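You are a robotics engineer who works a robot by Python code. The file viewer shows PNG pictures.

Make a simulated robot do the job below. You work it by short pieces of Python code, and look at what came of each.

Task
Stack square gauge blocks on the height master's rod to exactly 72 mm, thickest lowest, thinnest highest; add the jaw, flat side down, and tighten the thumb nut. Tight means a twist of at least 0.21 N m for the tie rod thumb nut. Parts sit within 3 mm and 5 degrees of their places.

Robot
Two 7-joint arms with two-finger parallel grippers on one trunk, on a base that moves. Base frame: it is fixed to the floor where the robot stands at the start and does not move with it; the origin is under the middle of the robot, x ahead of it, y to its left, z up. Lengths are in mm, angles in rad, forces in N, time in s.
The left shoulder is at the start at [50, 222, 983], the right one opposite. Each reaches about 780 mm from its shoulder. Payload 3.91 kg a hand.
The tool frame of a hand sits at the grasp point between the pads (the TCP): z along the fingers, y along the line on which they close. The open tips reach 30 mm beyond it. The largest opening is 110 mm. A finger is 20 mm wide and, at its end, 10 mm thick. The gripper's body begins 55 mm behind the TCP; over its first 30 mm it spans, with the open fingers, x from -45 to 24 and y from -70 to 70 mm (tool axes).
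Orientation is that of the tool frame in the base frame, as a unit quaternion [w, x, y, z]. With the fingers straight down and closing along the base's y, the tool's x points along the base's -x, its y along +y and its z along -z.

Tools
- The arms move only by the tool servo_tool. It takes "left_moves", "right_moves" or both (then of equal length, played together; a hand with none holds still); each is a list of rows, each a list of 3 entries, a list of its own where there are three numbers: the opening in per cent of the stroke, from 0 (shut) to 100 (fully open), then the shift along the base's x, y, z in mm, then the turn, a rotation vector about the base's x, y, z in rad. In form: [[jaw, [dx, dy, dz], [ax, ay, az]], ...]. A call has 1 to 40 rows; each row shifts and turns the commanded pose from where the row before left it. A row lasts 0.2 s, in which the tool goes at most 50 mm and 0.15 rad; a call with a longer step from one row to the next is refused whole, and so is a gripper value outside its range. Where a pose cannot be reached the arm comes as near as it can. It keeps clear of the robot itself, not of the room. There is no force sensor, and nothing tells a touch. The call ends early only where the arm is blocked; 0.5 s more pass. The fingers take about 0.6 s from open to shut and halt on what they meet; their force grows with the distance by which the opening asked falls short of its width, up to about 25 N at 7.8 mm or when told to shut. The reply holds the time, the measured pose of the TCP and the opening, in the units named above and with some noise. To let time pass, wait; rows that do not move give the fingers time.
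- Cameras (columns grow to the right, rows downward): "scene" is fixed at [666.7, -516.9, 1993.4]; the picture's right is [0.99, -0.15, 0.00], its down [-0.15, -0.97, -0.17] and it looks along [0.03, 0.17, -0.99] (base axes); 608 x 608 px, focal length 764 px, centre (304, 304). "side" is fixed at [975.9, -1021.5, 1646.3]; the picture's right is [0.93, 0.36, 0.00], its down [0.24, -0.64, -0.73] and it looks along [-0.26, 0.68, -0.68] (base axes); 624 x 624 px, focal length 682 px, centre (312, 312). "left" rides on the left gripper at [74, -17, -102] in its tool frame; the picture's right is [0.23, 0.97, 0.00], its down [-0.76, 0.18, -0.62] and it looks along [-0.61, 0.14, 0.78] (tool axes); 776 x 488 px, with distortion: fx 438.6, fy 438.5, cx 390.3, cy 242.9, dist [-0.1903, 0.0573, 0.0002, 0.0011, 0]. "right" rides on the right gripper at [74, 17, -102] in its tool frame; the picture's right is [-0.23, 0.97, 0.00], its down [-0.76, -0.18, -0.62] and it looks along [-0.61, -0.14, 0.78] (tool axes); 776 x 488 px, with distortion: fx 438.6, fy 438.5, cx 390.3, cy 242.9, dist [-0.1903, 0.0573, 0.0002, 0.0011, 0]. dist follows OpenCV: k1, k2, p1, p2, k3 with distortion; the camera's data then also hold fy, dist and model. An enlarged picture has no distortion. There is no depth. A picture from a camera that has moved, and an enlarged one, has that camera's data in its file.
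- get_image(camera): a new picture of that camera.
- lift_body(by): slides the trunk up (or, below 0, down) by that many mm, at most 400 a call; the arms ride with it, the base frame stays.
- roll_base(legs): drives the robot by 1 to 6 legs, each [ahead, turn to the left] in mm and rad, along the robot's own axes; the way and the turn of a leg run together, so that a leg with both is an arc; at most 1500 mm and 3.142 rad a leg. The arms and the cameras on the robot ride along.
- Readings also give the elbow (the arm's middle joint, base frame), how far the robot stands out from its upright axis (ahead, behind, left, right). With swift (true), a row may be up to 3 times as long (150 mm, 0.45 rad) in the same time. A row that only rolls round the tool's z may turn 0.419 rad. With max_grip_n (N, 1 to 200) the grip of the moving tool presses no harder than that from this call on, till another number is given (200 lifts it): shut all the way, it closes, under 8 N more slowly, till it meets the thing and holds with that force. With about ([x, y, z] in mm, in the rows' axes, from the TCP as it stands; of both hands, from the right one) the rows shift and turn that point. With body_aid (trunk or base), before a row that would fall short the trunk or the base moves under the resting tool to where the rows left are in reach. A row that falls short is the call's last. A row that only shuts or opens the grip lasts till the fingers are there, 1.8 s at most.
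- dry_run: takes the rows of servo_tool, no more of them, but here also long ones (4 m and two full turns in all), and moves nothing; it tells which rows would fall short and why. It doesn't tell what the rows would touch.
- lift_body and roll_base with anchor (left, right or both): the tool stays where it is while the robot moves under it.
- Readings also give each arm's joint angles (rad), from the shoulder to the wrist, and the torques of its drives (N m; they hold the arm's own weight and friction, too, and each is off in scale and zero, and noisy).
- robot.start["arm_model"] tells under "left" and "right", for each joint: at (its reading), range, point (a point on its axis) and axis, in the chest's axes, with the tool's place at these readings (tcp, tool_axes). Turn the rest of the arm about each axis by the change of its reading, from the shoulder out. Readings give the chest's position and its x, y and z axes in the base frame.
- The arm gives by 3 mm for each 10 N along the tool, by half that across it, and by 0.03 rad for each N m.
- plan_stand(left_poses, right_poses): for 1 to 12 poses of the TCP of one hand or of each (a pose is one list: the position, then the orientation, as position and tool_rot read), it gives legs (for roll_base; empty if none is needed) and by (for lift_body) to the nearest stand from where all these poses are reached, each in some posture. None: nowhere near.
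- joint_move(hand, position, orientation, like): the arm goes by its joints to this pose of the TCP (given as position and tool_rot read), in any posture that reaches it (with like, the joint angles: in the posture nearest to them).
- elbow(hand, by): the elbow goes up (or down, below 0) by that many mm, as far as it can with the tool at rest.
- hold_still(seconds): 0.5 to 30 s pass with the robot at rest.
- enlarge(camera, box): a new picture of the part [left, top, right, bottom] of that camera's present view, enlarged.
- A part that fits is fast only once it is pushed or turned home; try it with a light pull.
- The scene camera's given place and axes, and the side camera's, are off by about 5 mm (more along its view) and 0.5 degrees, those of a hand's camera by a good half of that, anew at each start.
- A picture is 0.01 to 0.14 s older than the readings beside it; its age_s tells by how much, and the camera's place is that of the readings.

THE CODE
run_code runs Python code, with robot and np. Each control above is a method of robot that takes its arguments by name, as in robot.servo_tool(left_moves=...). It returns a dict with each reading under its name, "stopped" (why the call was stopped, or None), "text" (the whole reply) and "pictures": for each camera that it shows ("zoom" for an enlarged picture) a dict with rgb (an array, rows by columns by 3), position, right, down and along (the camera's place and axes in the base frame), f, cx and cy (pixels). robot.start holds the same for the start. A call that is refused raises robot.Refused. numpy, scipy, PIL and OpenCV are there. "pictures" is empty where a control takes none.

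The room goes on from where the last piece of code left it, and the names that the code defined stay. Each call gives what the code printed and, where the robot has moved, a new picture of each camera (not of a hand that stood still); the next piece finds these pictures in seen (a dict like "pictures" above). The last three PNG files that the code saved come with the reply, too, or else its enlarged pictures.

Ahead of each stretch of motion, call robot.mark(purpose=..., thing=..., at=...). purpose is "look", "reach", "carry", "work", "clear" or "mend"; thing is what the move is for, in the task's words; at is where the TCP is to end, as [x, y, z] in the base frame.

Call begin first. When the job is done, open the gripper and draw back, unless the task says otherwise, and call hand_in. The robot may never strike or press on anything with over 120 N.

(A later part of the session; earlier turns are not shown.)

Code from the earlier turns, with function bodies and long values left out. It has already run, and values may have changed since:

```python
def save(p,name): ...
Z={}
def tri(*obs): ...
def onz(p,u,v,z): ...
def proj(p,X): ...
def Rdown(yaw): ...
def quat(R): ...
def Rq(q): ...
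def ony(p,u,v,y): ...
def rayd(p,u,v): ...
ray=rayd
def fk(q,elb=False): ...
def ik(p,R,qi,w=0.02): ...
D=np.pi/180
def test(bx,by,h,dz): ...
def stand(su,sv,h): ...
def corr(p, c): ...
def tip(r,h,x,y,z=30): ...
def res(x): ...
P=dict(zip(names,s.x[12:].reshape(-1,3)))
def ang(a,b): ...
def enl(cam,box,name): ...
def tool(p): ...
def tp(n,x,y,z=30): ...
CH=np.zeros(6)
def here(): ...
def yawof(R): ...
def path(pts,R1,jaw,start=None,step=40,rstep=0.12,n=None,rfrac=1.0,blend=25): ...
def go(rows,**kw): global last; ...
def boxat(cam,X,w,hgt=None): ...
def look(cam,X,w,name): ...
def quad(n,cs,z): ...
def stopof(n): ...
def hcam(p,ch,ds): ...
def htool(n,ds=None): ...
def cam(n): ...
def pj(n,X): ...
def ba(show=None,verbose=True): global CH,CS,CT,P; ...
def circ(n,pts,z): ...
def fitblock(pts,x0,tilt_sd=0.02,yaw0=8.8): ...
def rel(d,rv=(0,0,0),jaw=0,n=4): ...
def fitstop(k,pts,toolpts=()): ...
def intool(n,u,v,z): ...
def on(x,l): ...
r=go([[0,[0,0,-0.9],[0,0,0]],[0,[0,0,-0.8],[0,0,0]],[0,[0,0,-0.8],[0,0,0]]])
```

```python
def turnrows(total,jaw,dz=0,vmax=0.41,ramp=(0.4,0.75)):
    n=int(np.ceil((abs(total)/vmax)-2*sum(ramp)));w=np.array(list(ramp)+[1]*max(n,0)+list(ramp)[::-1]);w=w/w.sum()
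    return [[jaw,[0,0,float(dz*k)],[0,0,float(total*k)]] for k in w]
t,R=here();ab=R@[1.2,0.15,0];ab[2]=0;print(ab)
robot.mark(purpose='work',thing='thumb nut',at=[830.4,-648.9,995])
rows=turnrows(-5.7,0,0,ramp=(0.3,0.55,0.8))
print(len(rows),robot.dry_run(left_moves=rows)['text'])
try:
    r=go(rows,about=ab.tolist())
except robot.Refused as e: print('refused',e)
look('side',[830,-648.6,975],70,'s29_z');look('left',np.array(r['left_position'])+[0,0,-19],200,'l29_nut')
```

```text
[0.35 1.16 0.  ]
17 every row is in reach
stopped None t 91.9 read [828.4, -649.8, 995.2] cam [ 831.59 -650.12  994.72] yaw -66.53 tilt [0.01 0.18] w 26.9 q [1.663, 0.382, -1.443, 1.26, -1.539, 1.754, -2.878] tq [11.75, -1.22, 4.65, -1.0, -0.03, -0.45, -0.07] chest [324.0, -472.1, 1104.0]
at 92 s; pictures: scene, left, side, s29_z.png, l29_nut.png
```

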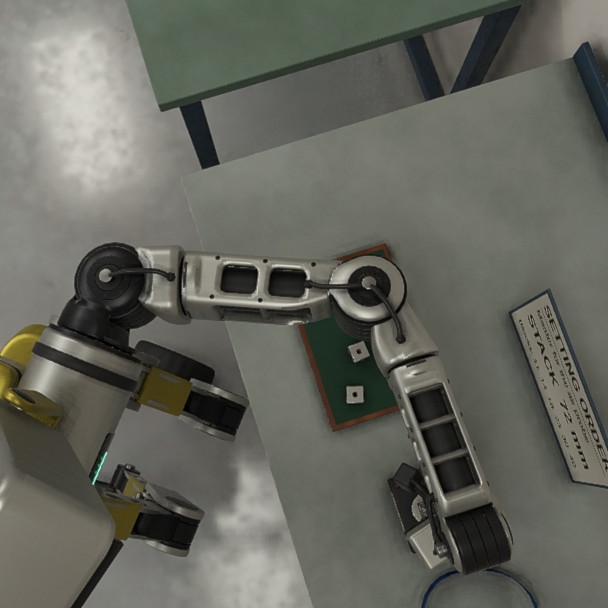

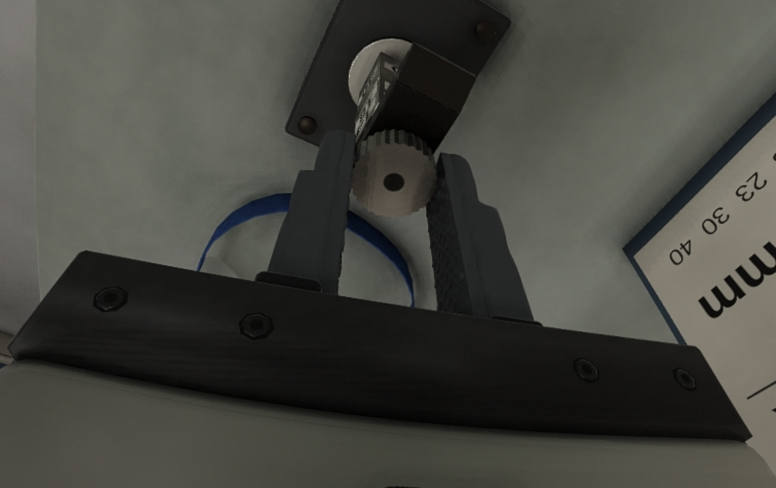

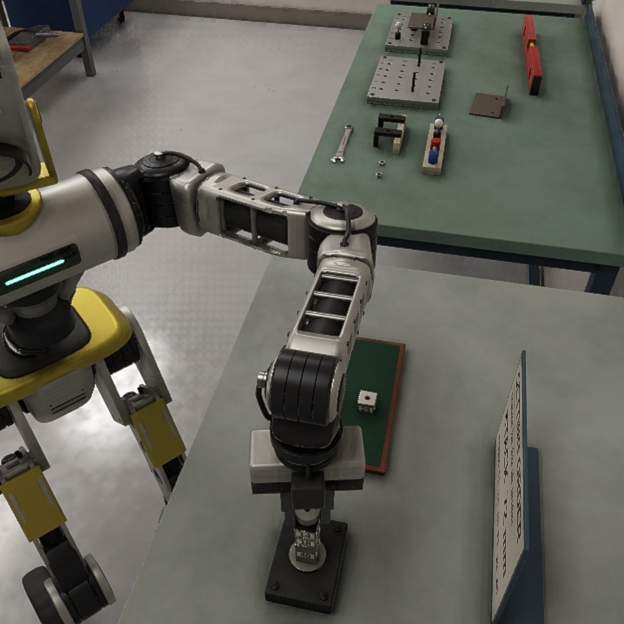

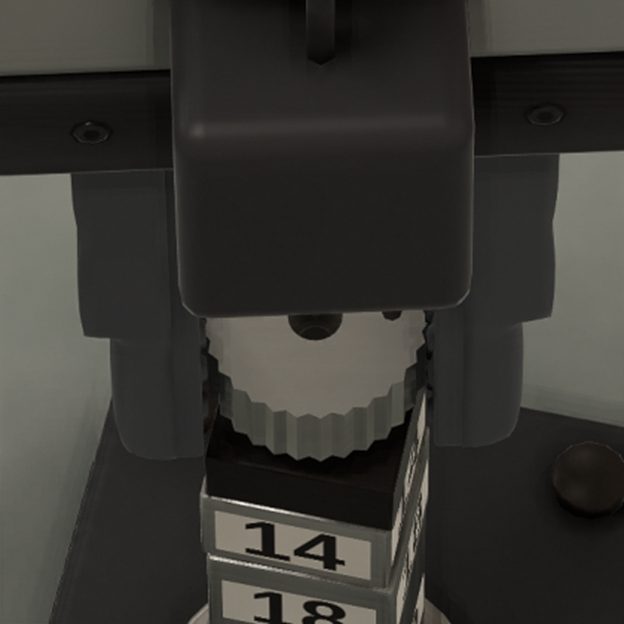

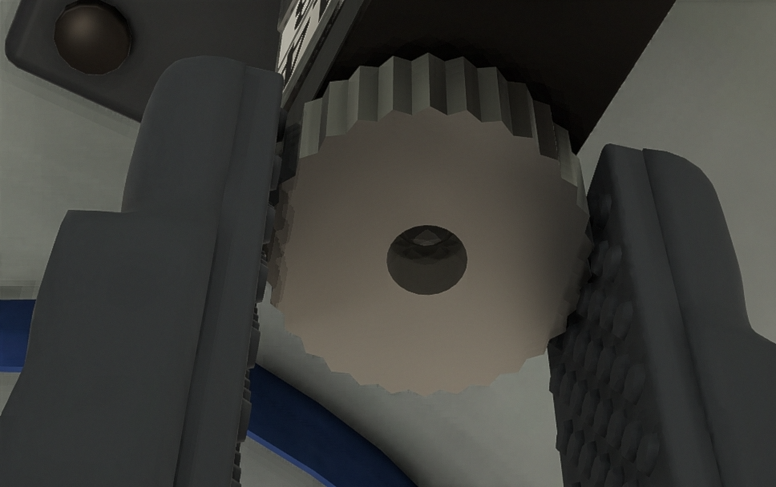

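```python
def back(total,jaw,d=(0,0,0)):
    rows=turnrows(total,jaw,0,ramp=(0.45,0.8));s=sum(x[2][2] for x in rows)
    for x in rows:x[1]=(np.array(d,float)*x[2][2]/s).tolist()
    return [[jaw,[0,0,0],[0,0,0]]]+rows
r=go(back(5.7,35,(-0.35,1.6,1.0)))
look('side',[830,-648.6,975],70,'s30_z');look('left',[830,-648.6,975],220,'l30_nut')
print([(z,pj('s30_z',P['rt']+[0,0,z])) for z in(5,6)])
```

```text
stopped None t 96.0 read [828.4, -649.5, 995.4] cam [ 830.85 -649.5   994.4 ] yaw -99.59 tilt [0.24 0.17] w 37.9 q [1.775, 0.387, -1.613, 1.264, -1.407, 1.662, 2.819] tq [13.05, -0.41, 4.61, -2.18, -0.01, 0.02, 0.02] chest [323.4, -473.2, 1098.3]
[(5, array([314.84, 319.39])), (6, array([314.79, 315.05]))]
at 96 s; pictures: scene, left, side, s30_z.png, l30_nut.png
```

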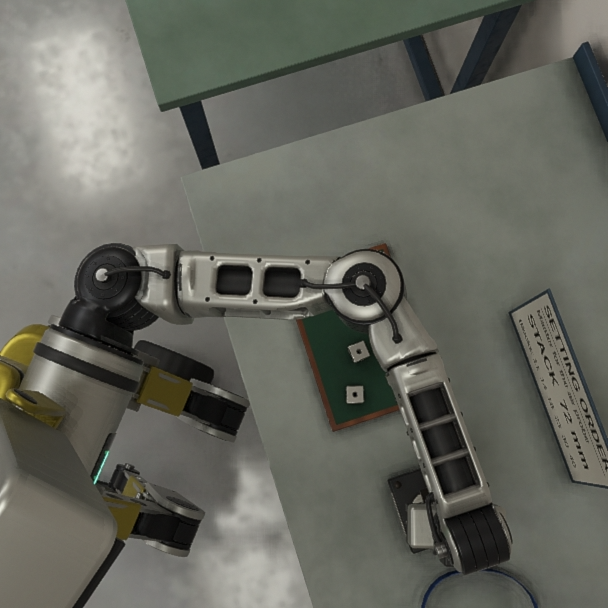

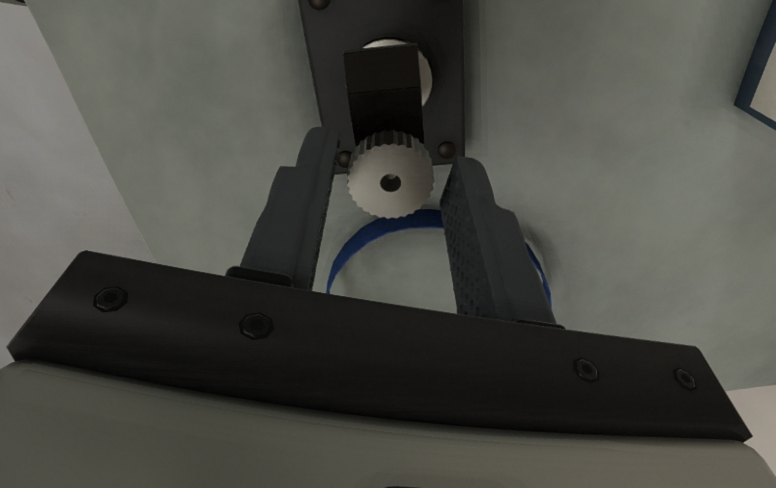

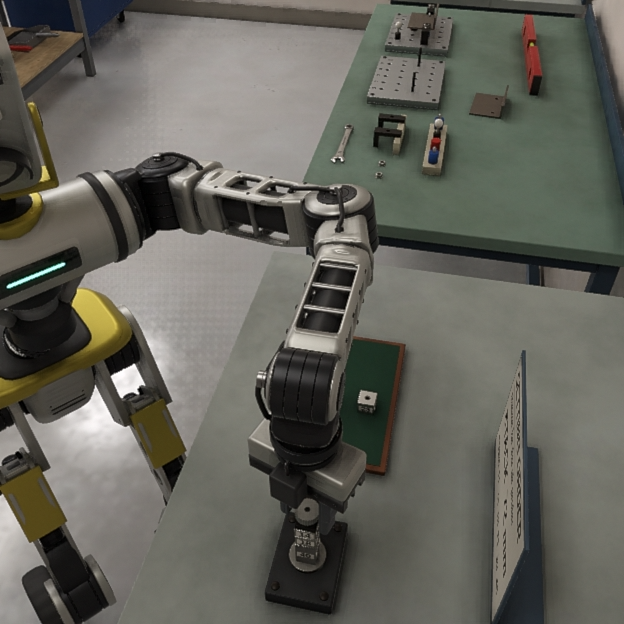

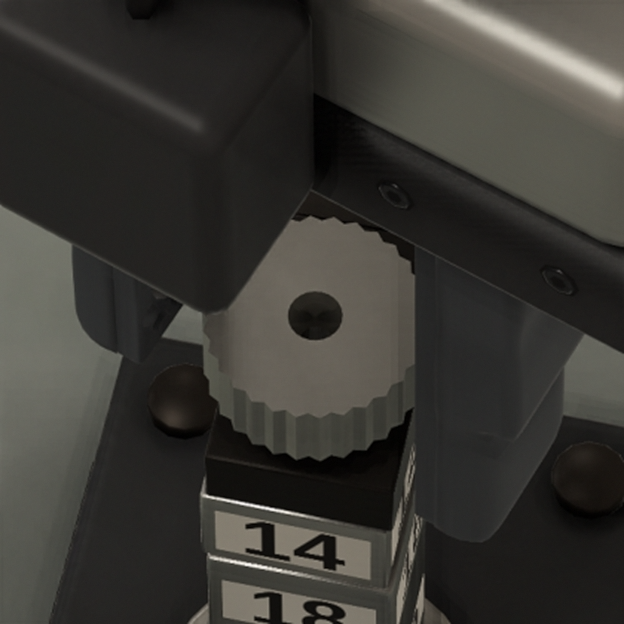

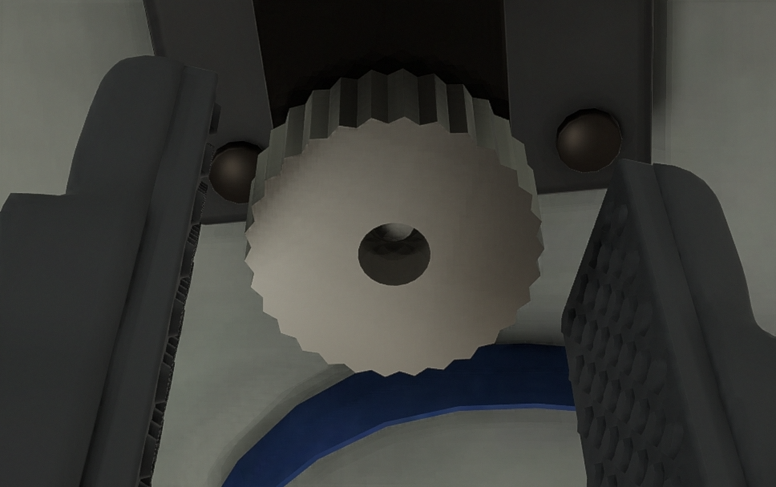

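```python
def toolpt(sn,hn,u,v,x):
    t,R=htool(hn);o,d=ray(cam(sn),u,v);o=R.T@(o-t);d=R.T@d;return o+d*(x-o[0])/d[0]
sc1=toolpt('s25_z','l25_rod',376,144,-22);sc2=toolpt('s25_z','l25_rod',542,229,-22);print(sc1,sc2,toolpt('s24_z','l24_rod',404,101,-22),toolpt('s24_z','l24_rod',572,187,-22))
nt=P['rt']+[0.05,0,5.9]
t,R=fitstop(30,[('l30_nut',nt,394.5,254,1),('l30_nut','b3',589,140,4)],[('s30_z','l30_nut',sc1,395,195,1.5),('s30_z','l30_nut',sc2,560,281,1.5)])
print('nut in tool',R.T@(nt-t),'shift',nt-t)
```

```text
[-22.    23.89 -59.  ] [-22.    44.71 -58.98] [-22.    23.83 -58.31] [-22.    44.66 -58.13]
stop 30 [ 0.29 -0.38  1.1 ] [-0.17  0.03 -0.03] sd [0.08 0.13 0.3 ] [0.17 0.11 0.19] res [ 0.   0.1 -0.1  0.5  0.1  0.6 -0.2 -0.4] 
 tool [ 831.14 -649.89  995.5 ] yaw -99.61 tilt [ 0.21 -0.  ]
nut in tool [ 0.66 -0.75 18.94] shift [ -0.57   0.77 -18.94]
at 96 s; pictures: none, as the robot has not moved
```

```python
G=22
rows=[[30,[-0.5,0.7,0],[0,0,0]],[G,[0,0,0],[0,0,0]]]+turnrows(-5.7,G,-0.9,ramp=(0.45,0.8))
r=go(rows)
def nutz(name):
    look('side',[830,-648.6,975],70,name);print([(z,pj(name,P['rt']+[0,0,z])) for z in(2,3,4,5)])
nutz('s31_z');look('left',[830,-648.6,975],220,'l31_nut')
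```

```text
stopped None t 100.4 read [830.5, -648.7, 994.2] cam [ 830.48 -648.66  993.57] yaw -66.51 tilt [ 0.22 -0.19] w 27.1 q [1.669, 0.393, -1.449, 1.281, -1.534, 1.744, -2.868] tq [12.58, 0.4, 4.59, -0.35, 0.36, 0.61, -0.01] chest [323.1, -472.7, 1102.7]
[(2, array([314.98, 332.37])), (3, array([314.93, 328.06])), (4, array([314.89, 323.73])), (5, array([314.84, 319.39]))]
at 100 s; pictures: scene, left, side, s31_z.png, l31_nut.png
```

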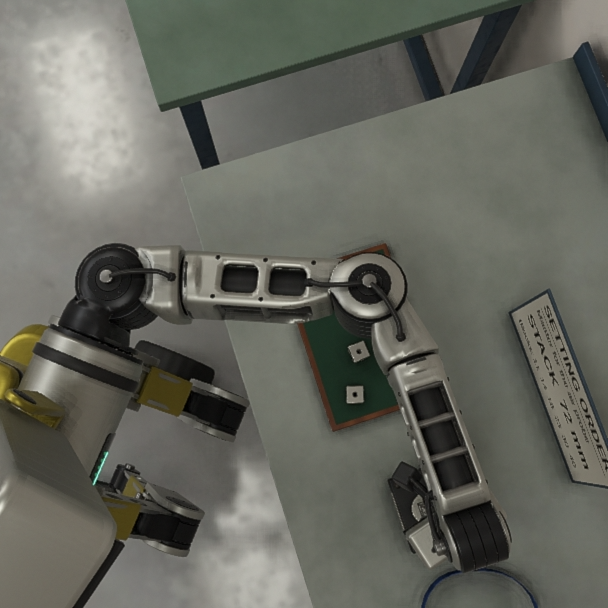

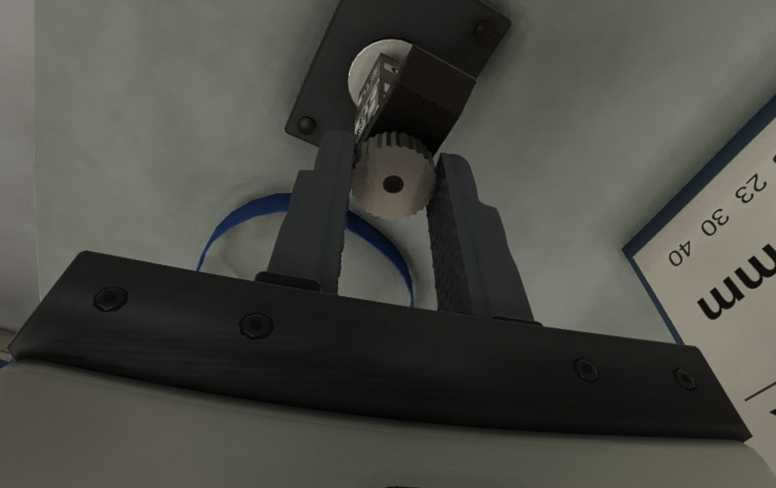

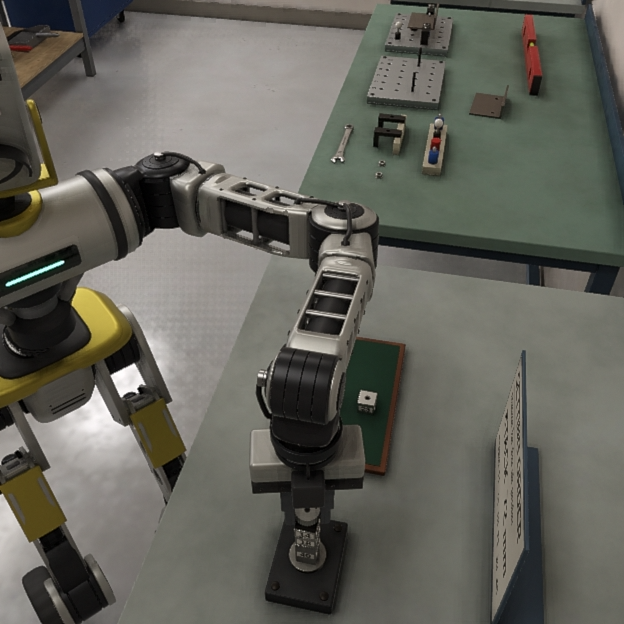

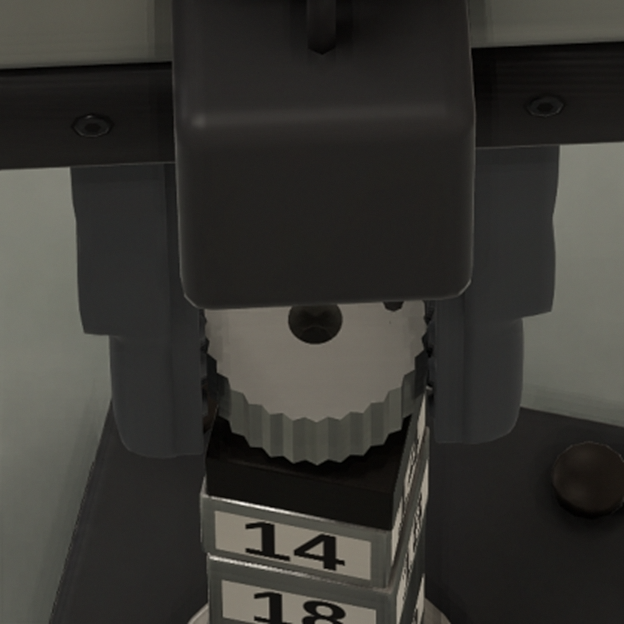

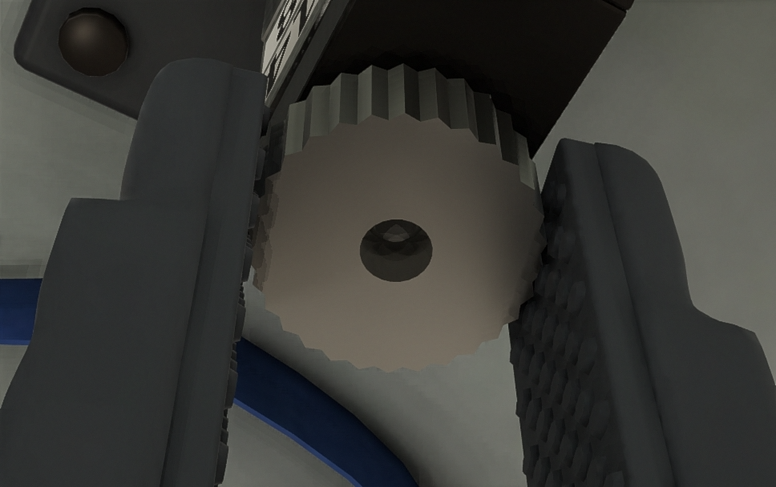

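```python
def cycle(d=(0,0,0),total=5.7,G=22,dz=-0.9):
    rows=back(5.7,34,d)+[[G,[0,0,0],[0,0,0]]]+turnrows(-total,G,dz,ramp=(0.45,0.8))
    return go(rows)
r=cycle((0.3,-0.5,0));nutz('s32_z')
r=cycle();nutz('s33_z');look('left',[830,-648.6,975],220,'l33_nut')
```

```text
stopped None t 108.5 read [828.3, -649.1, 992.0] cam [ 831.21 -648.55  991.04] yaw -66.41 tilt [0.18 0.  ] w 27.0 q [1.658, 0.393, -1.445, 1.281, -1.543, 1.744, -2.868] tq [13.23, -0.57, 4.88, -0.9, 0.14, 0.14, 0.05] chest [322.6, -472.8, 1104.4]
[(2, array([314.98, 332.37])), (3, array([314.93, 328.06])), (4, array([314.89, 323.73])), (5, array([314.84, 319.39]))]
stopped None t 116.5 read [828.3, -649.1, 991.7] cam [ 830.55 -650.62  991.43] yaw -66.41 tilt [0.09 0.13] w 27.1 q [1.653, 0.391, -1.443, 1.278, -1.546, 1.747, -2.869] tq [11.95, -0.06, 3.8, -0.48, 0.1, -0.05, -0.09] chest [324.3, -472.7, 1106.2]
[(2, array([314.98, 332.37])), (3, array([314.93, 328.06])), (4, array([314.89, 323.73])), (5, array([314.84, 319.39]))]
at 117 s; pictures: scene, side, s32_z.png, s33_z.png, l33_nut.png
```

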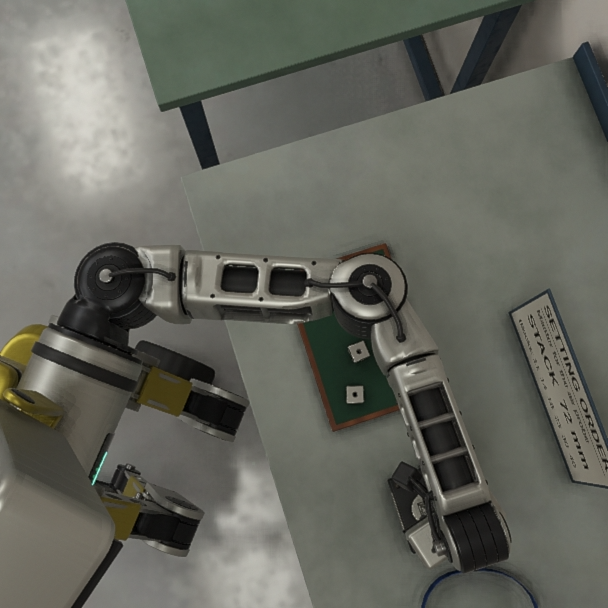

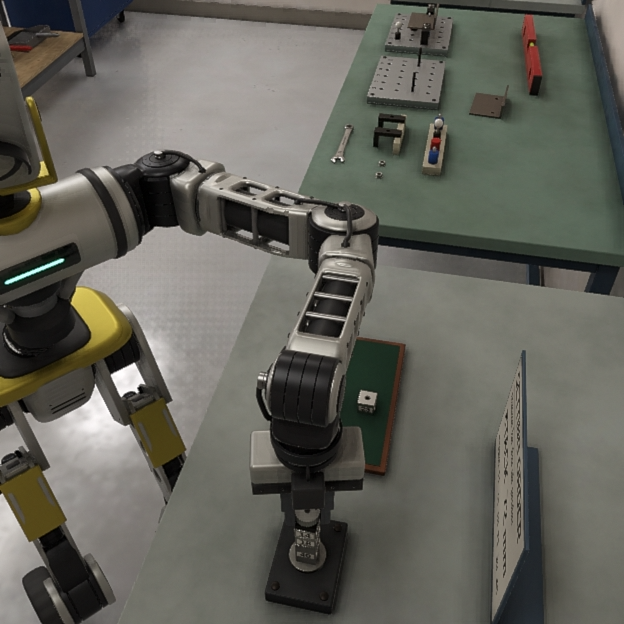

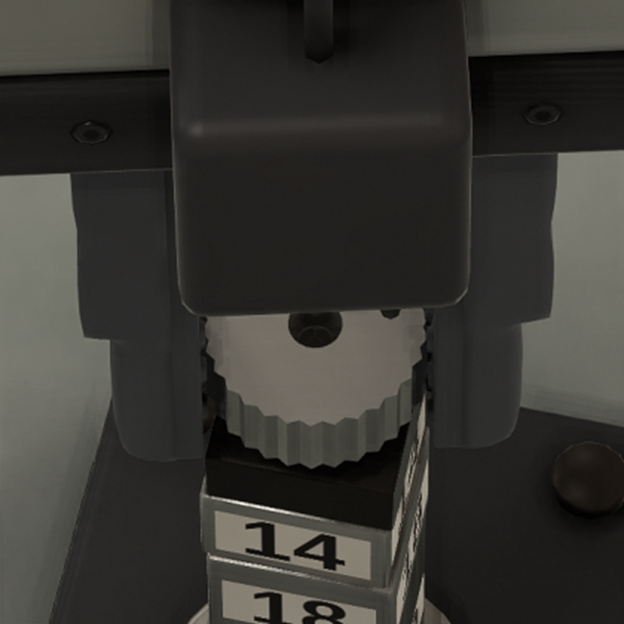

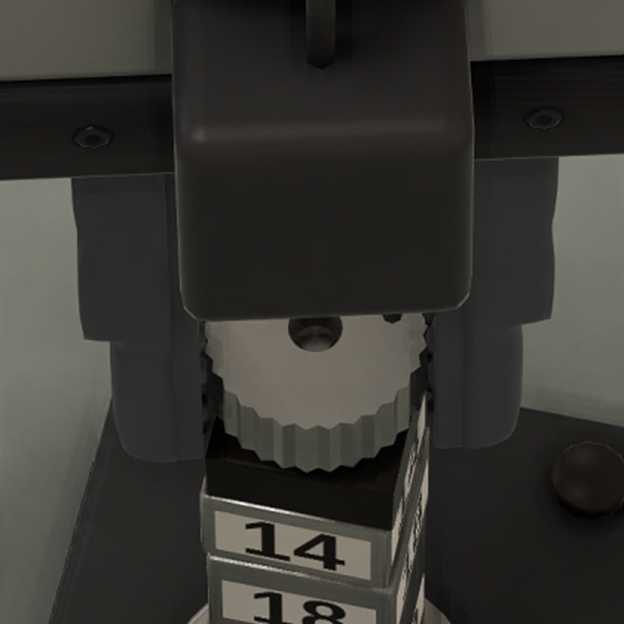

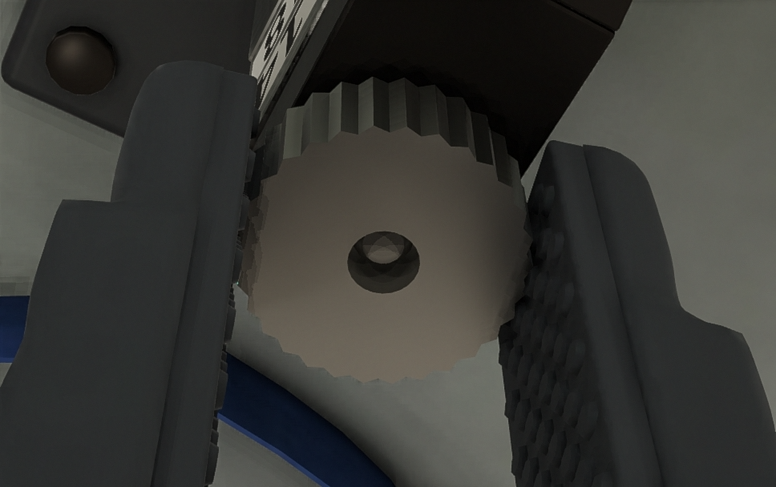

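```python
r=cycle((0.1,0,0.2));nutz('s34_z');look('left',[830,-648.6,973],220,'l34_nut')
def tq(n=4):
    a=np.array([robot.hold_still(seconds=0.5)['left_joint torques'] for i in range(n)]);print('torque 7:',a[:,6],'mean',a.mean(0));return a
```

```text
stopped None t 124.5 read [829.6, -647.5, 991.5] cam [ 829.76 -648.1   991.78] yaw -66.13 tilt [ 0.1  -0.09] w 27.2 q [1.66, 0.396, -1.442, 1.285, -1.539, 1.747, -2.862] tq [12.86, 0.13, 4.86, -0.58, -0.06, -0.02, -0.11] chest [322.8, -471.9, 1101.9]
[(2, array([314.98, 332.37])), (3, array([314.93, 328.06])), (4, array([314.89, 323.73])), (5, array([314.84, 319.39]))]
at 125 s; pictures: scene, side, s34_z.png, l34_nut.png
```

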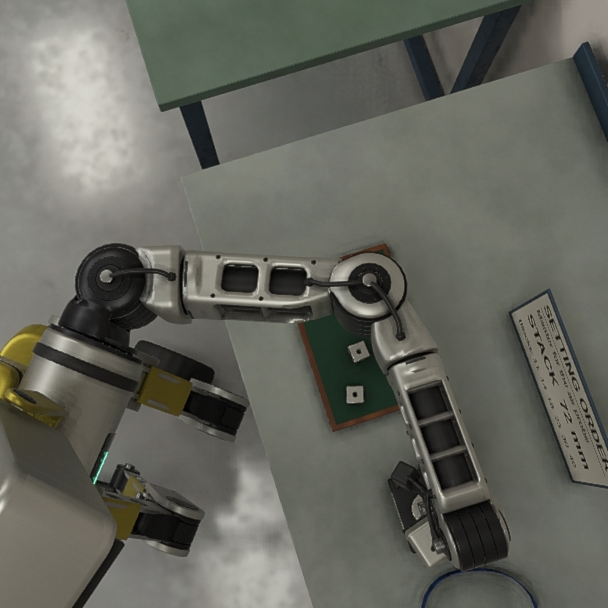

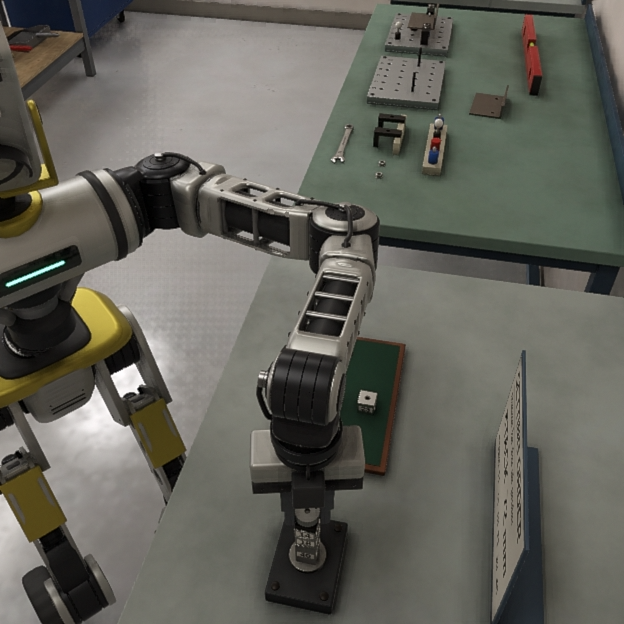

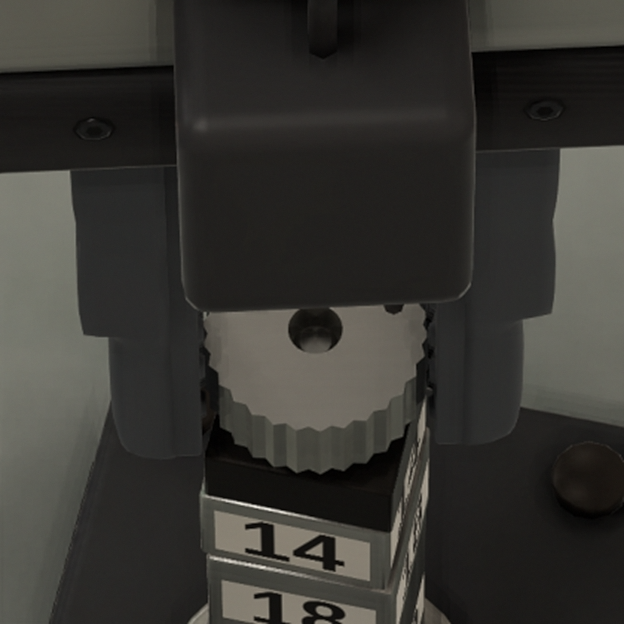

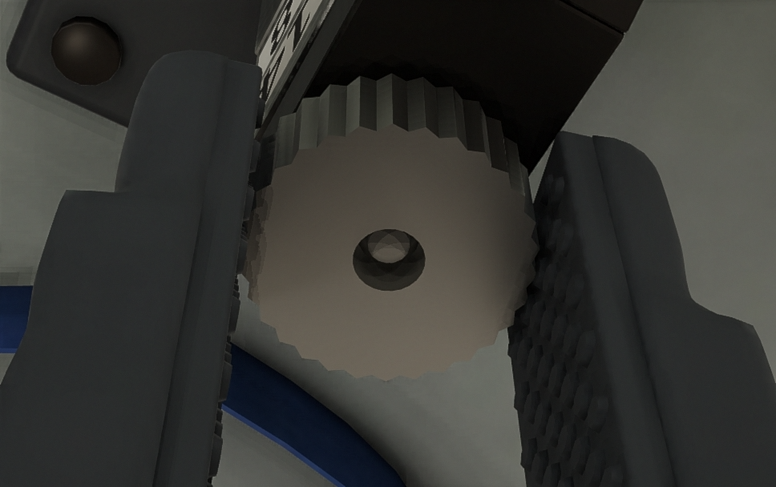

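```python
a=tq(6)
t,R=here();print(yawof(R))
look('side',[830,-648.6,935],104,'s35_z')
```

```text
torque 7: [-0.02 -0.02  0.   -0.06 -0.02 -0.01] mean [12.85 -0.14  4.74 -1.    0.02 -0.01 -0.02]
-66.20770445094763
at 128 s; pictures: scene, side, s35_z.png
```

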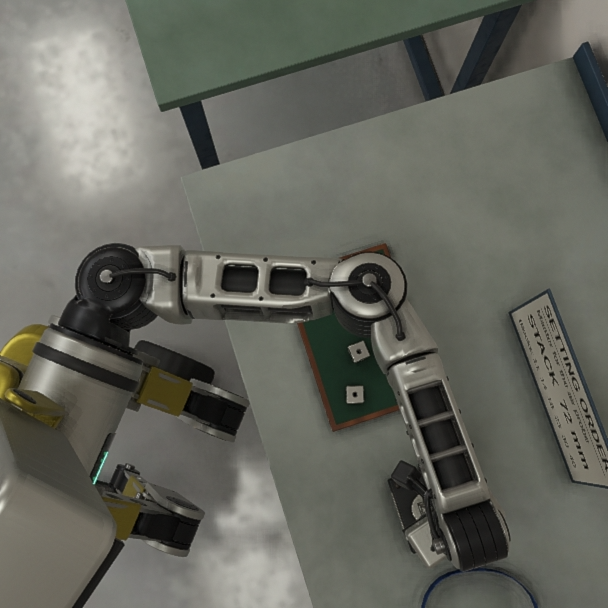

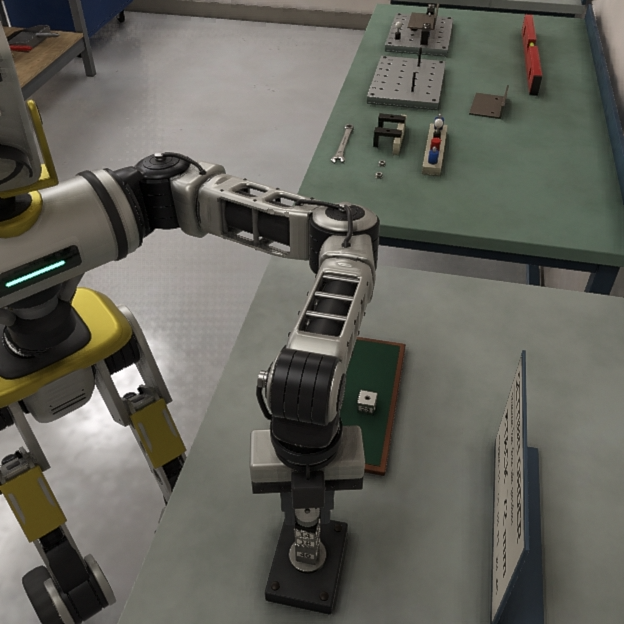

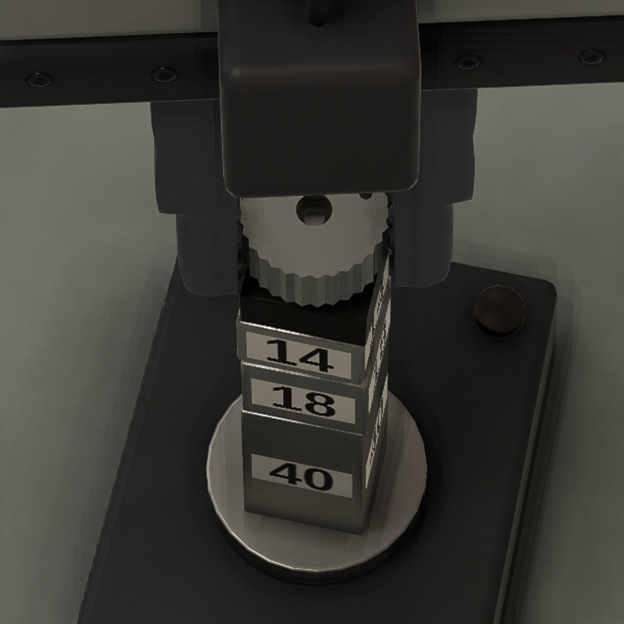

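```python
from scipy.ndimage import map_coordinates
def phase(name):
    """angle of the nut's teeth in the tool frame (deg, mod 12, clockwise from above positive)"""
    p=Z[name];t,R=tool(p);c=corr(p,CH);g=p['rgb'].astype(float).mean(2)
    def samp(X):
        d=t+X@R.T-c['position'];z=d@c['along'];return map_coordinates(g,[c['cy']+c['f']*(d@c['down'])/z,c['cx']+c['f']*(d@c['right'])/z],order=1)
    a=np.linspace(0,2*np.pi,72,endpoint=False);best=None
    for x in np.arange(-3,3,0.1):
        for y in np.arange(-1.5,1.5,0.1):
            ring=lambda r:samp(np.c_[x+r*np.cos(a),y+r*np.sin(a),np.full(72,19.)])
            s=(ring(3.6)-ring(3.1)).mean()
            if best is None or s>best[0]:best=(s,x,y)
    _,x,y=best;a=np.linspace(-48,48,192,endpoint=False)*D-0.22
    v=np.mean([samp(np.c_[x+r*np.cos(a),y+r*np.sin(a),np.full(len(a),19.)]) for r in(13.6,13.8,14.0)],0);v=(v-np.polyval(np.polyfit(a,v,3),a))*np.hanning(len(a))
    ph=np.angle((v*np.exp(30j*a)).sum())/30/D
    return ph%12,round(x,1),round(y,1),yawof(R)
print(phase('l33_nut'),phase('l34_nut'))
robot.mark(purpose='work',thing='thumb nut',at=[830.4,-648.9,992])
r=go(back(2.3,34)+[[0,[0,0,0],[0,0,0]]])
look('left',[830,-648.6,973],220,'l36_nut');print(phase('l36_nut'))
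r=go([[0,[0,0,0],[0,0,-0.08]],[0,[0,0,0],[0,0,-0.08]]])
look('left',[830,-648.6,973],220,'l37_nut');print(phase('l37_nut'))
```

```text
(np.float64(6.094956984474621), np.float64(-0.9), np.float64(0.3), np.float64(-66.41490944043477)) (np.float64(10.953561973627526), np.float64(-1.5), np.float64(0.2), np.float64(-66.1311300941076))
stopped None t 130.5 read [829.9, -649.1, 991.0] cam [ 829.14 -650.08  990.27] yaw 65.58 tilt [-0.03 -0.02] w 26.8 q [1.684, 0.391, -1.484, 1.274, -1.508, 1.726, -0.571] tq [12.84, -0.43, 4.59, -1.13, 0.04, 0.02, 0.0] chest [322.8, -471.9, 1101.6]
(np.float64(0.5965651551706508), np.float64(-2.0), np.float64(0.2), np.float64(65.5832360447066))
stopped None t 131.4 read [829.8, -649.1, 991.0] cam [ 828.75 -649.99  989.72] yaw 56.77 tilt [-0.11 -0.11] w 26.8 q [1.681, 0.391, -1.48, 1.274, -1.511, 1.728, -0.723] tq [12.88, -0.62, 4.94, -0.96, 0.08, 0.0, -0.25] chest [322.8, -471.9, 1101.6]
(np.float64(0.6213004577503609), np.float64(-2.0), np.float64(0.2), np.float64(56.77050416700895))
at 131 s; pictures: scene, left, side, l36_nut.png, l37_nut.png
```

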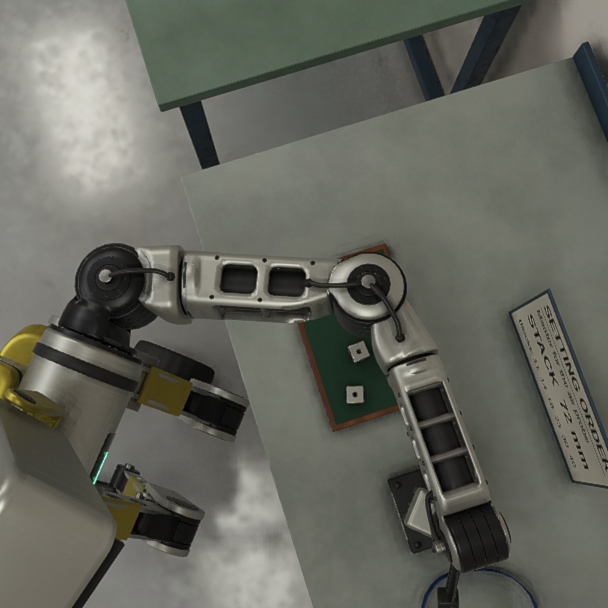

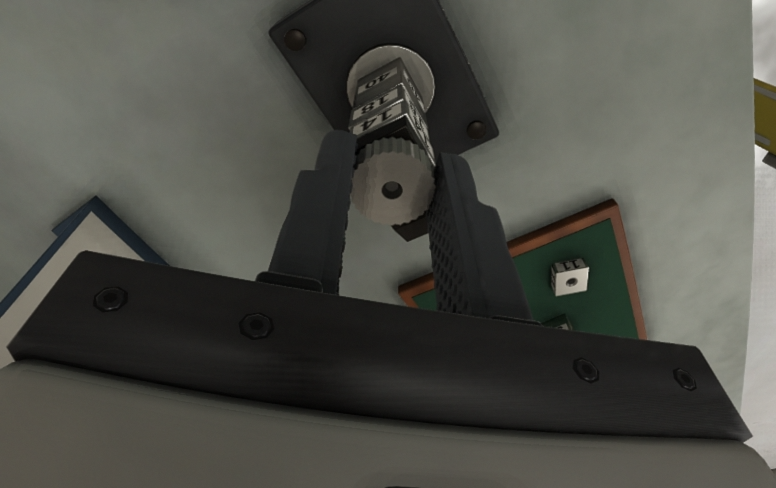

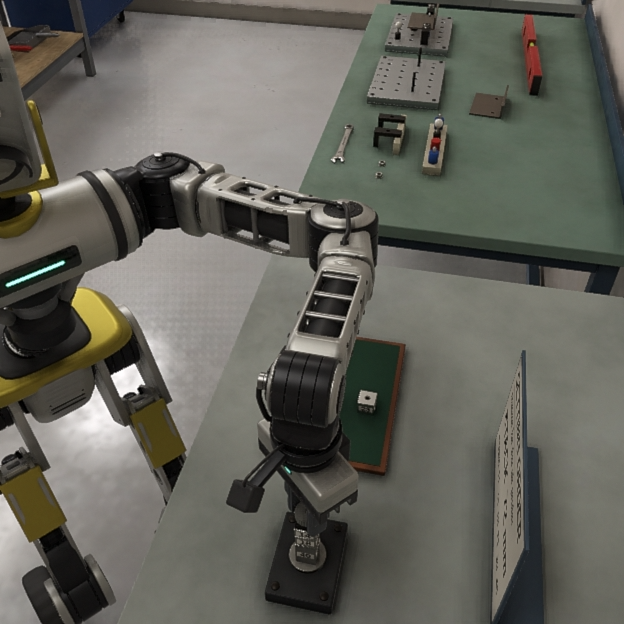

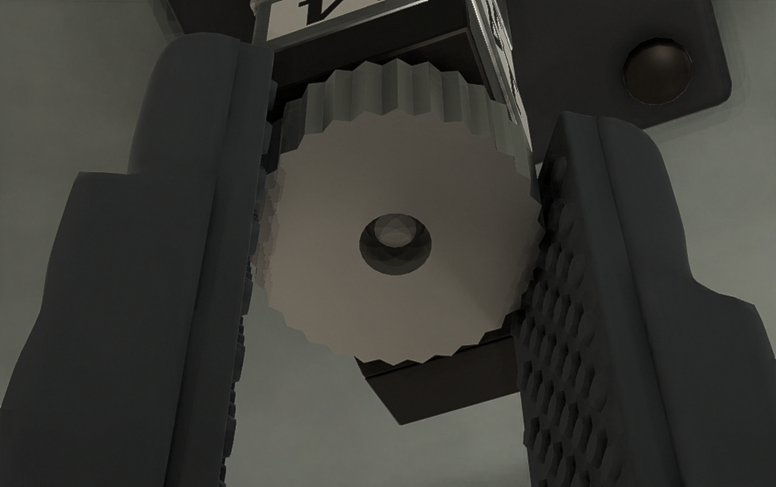

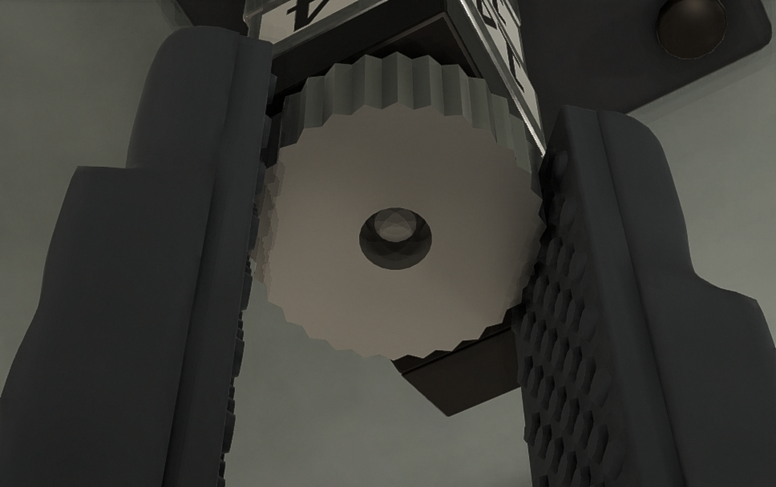

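```python
r=go([[0,[0,0,0],[0,0,-0.08]],[0,[0,0,0],[0,0,-0.08]]])
look('left',[830,-648.6,973],220,'l38_nut');print(phase('l38_nut'))
a=tq(3)
look('left',[830,-648.6,973],220,'l38b_nut');print(phase('l38b_nut'))
look('side',[830,-648.6,935],104,'s38_z')
```

```text
stopped None t 132.2 read [829.6, -649.1, 991.0] cam [ 830.04 -649.42  990.15] yaw 47.31 tilt [0.   0.13] w 26.7 q [1.679, 0.391, -1.477, 1.276, -1.513, 1.731, -0.887] tq [12.65, -0.01, 4.85, -1.15, -0.08, 0.02, -0.27] chest [322.8, -471.9, 1101.6]
(np.float64(7.035505388162816), np.float64(-2.1), np.float64(0.2), np.float64(47.30752069945871))
torque 7: [-0.08  0.01  0.04] mean [13.02  0.08  4.8  -0.81 -0.07 -0.08 -0.01]
(np.float64(6.423027975813201), np.float64(-2.1), np.float64(0.3), np.float64(46.930289857237106))
at 134 s; pictures: scene, left, side, l38_nut.png, l38b_nut.png, s38_z.png
```

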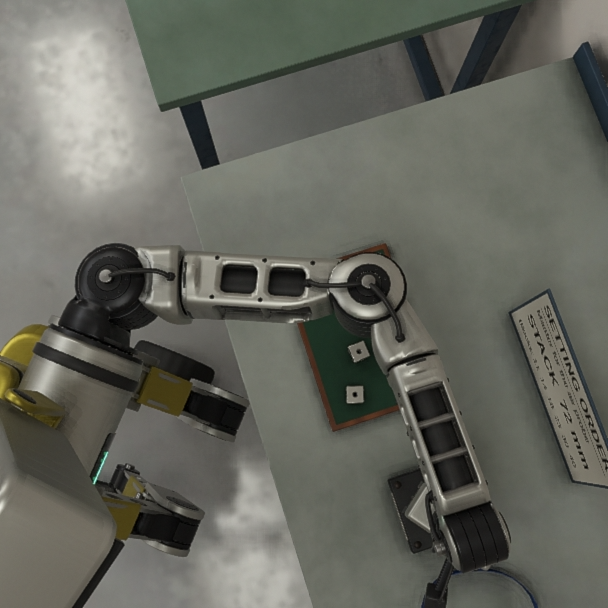

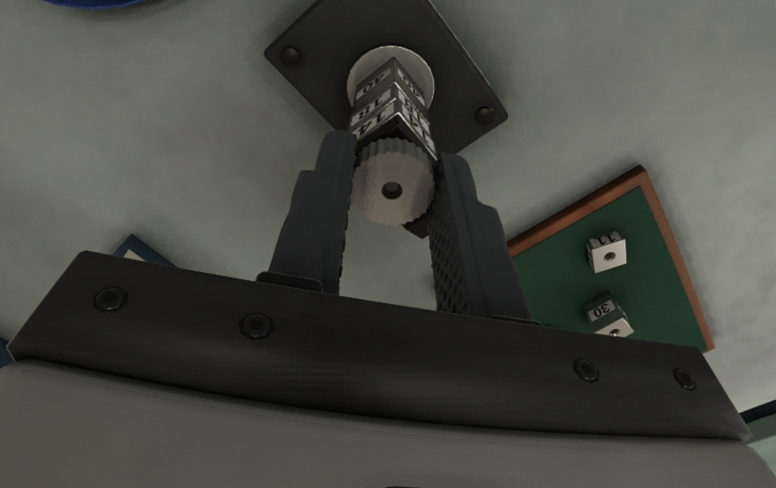

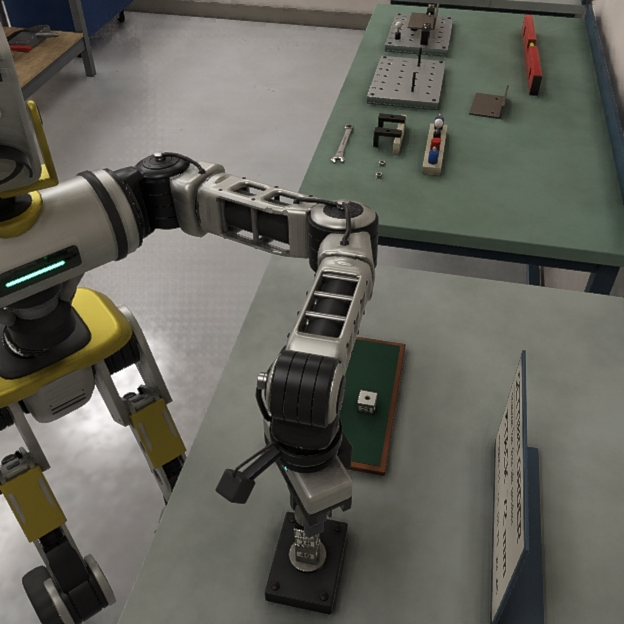

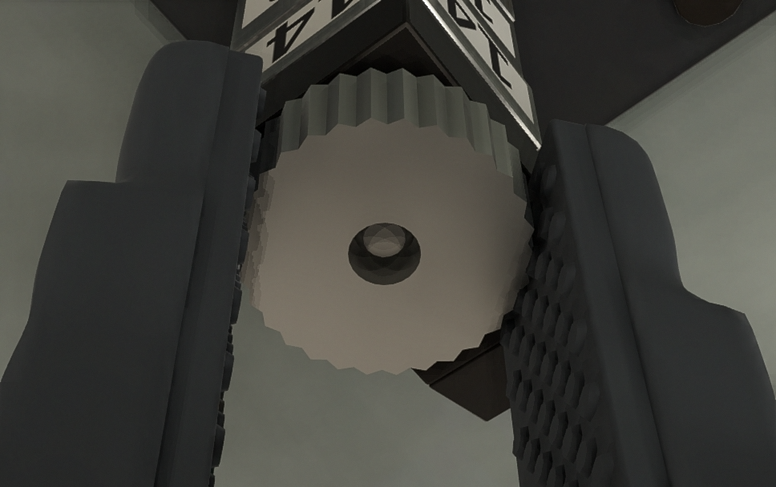

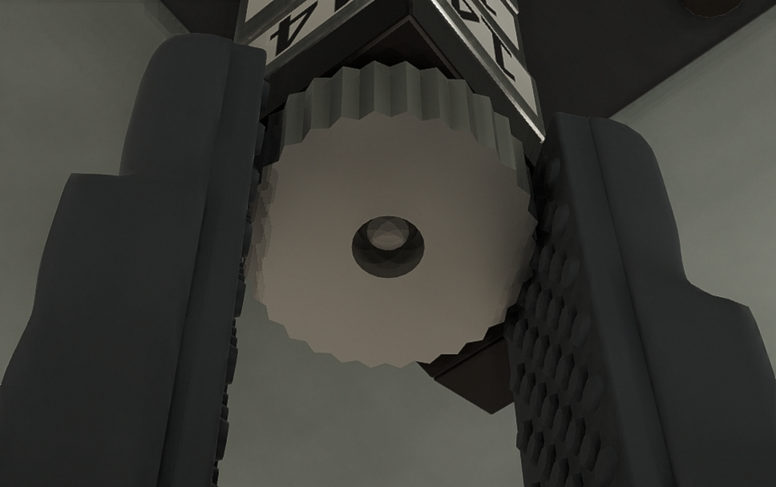

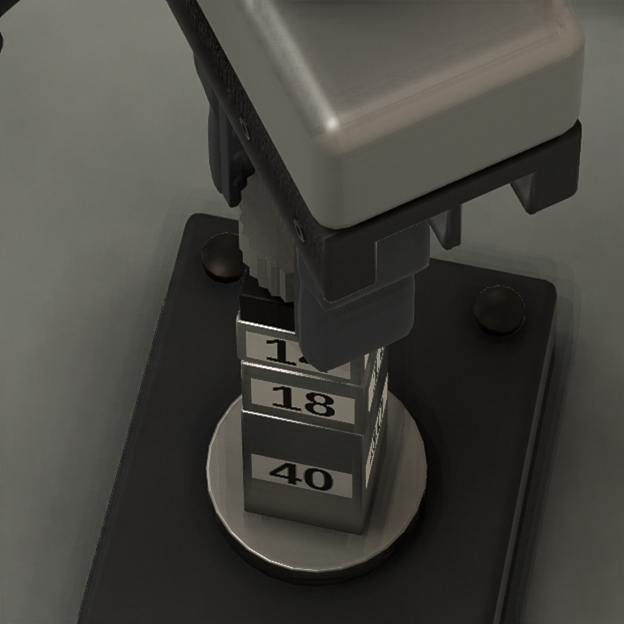

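```python
p0=phase('l38b_nut')
r=go([[0,[0,0,0],[0,0,-a_]] for a_ in(0.1,0.15,0.15)])
look('left',[830,-648.6,973],220,'l39_nut');p1=phase('l39_nut');print(p0,p1)
a=tq(3)
look('left',[830,-648.6,973],220,'l39b_nut');p2=phase('l39b_nut');print(p2)
for p in(phase('l36_nut'),phase('l37_nut'),phase('l38_nut'),p0,p1,p2):print('nut angle, clockwise, mod 12: %.1f'%((p[0]-p[3])%12))
```

```text
stopped None t 134.7 read [828.7, -647.9, 990.3] cam [ 830.47 -648.02  989.69] yaw 24.48 tilt [-0.04 -0.08] w 26.8 q [1.674, 0.394, -1.468, 1.278, -1.518, 1.735, -1.285] tq [12.47, 0.87, 4.63, -1.05, -0.03, 0.49, -0.27] chest [322.9, -472.2, 1101.6]
(np.float64(6.423027975813201), np.float64(-2.1), np.float64(0.3), np.float64(46.930289857237106)) (np.float64(11.938109856205202), np.float64(-1.3), np.float64(0.3), np.float64(24.47787143398295))
torque 7: [-0.16 -0.11 -0.1 ] mean [12.73  0.59  4.48 -1.14  0.07  0.59 -0.12]
(np.float64(11.996908882987372), np.float64(-1.3), np.float64(0.3), np.float64(24.145680307961992))
nut angle, clockwise, mod 12: 7.0
nut angle, clockwise, mod 12: 3.9
nut angle, clockwise, mod 12: 7.7
nut angle, clockwise, mod 12: 7.5
nut angle, clockwise, mod 12: 11.5
nut angle, clockwise, mod 12: 11.9
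at 136 s; pictures: scene, left, side, l39_nut.png, l39b_nut.png
```

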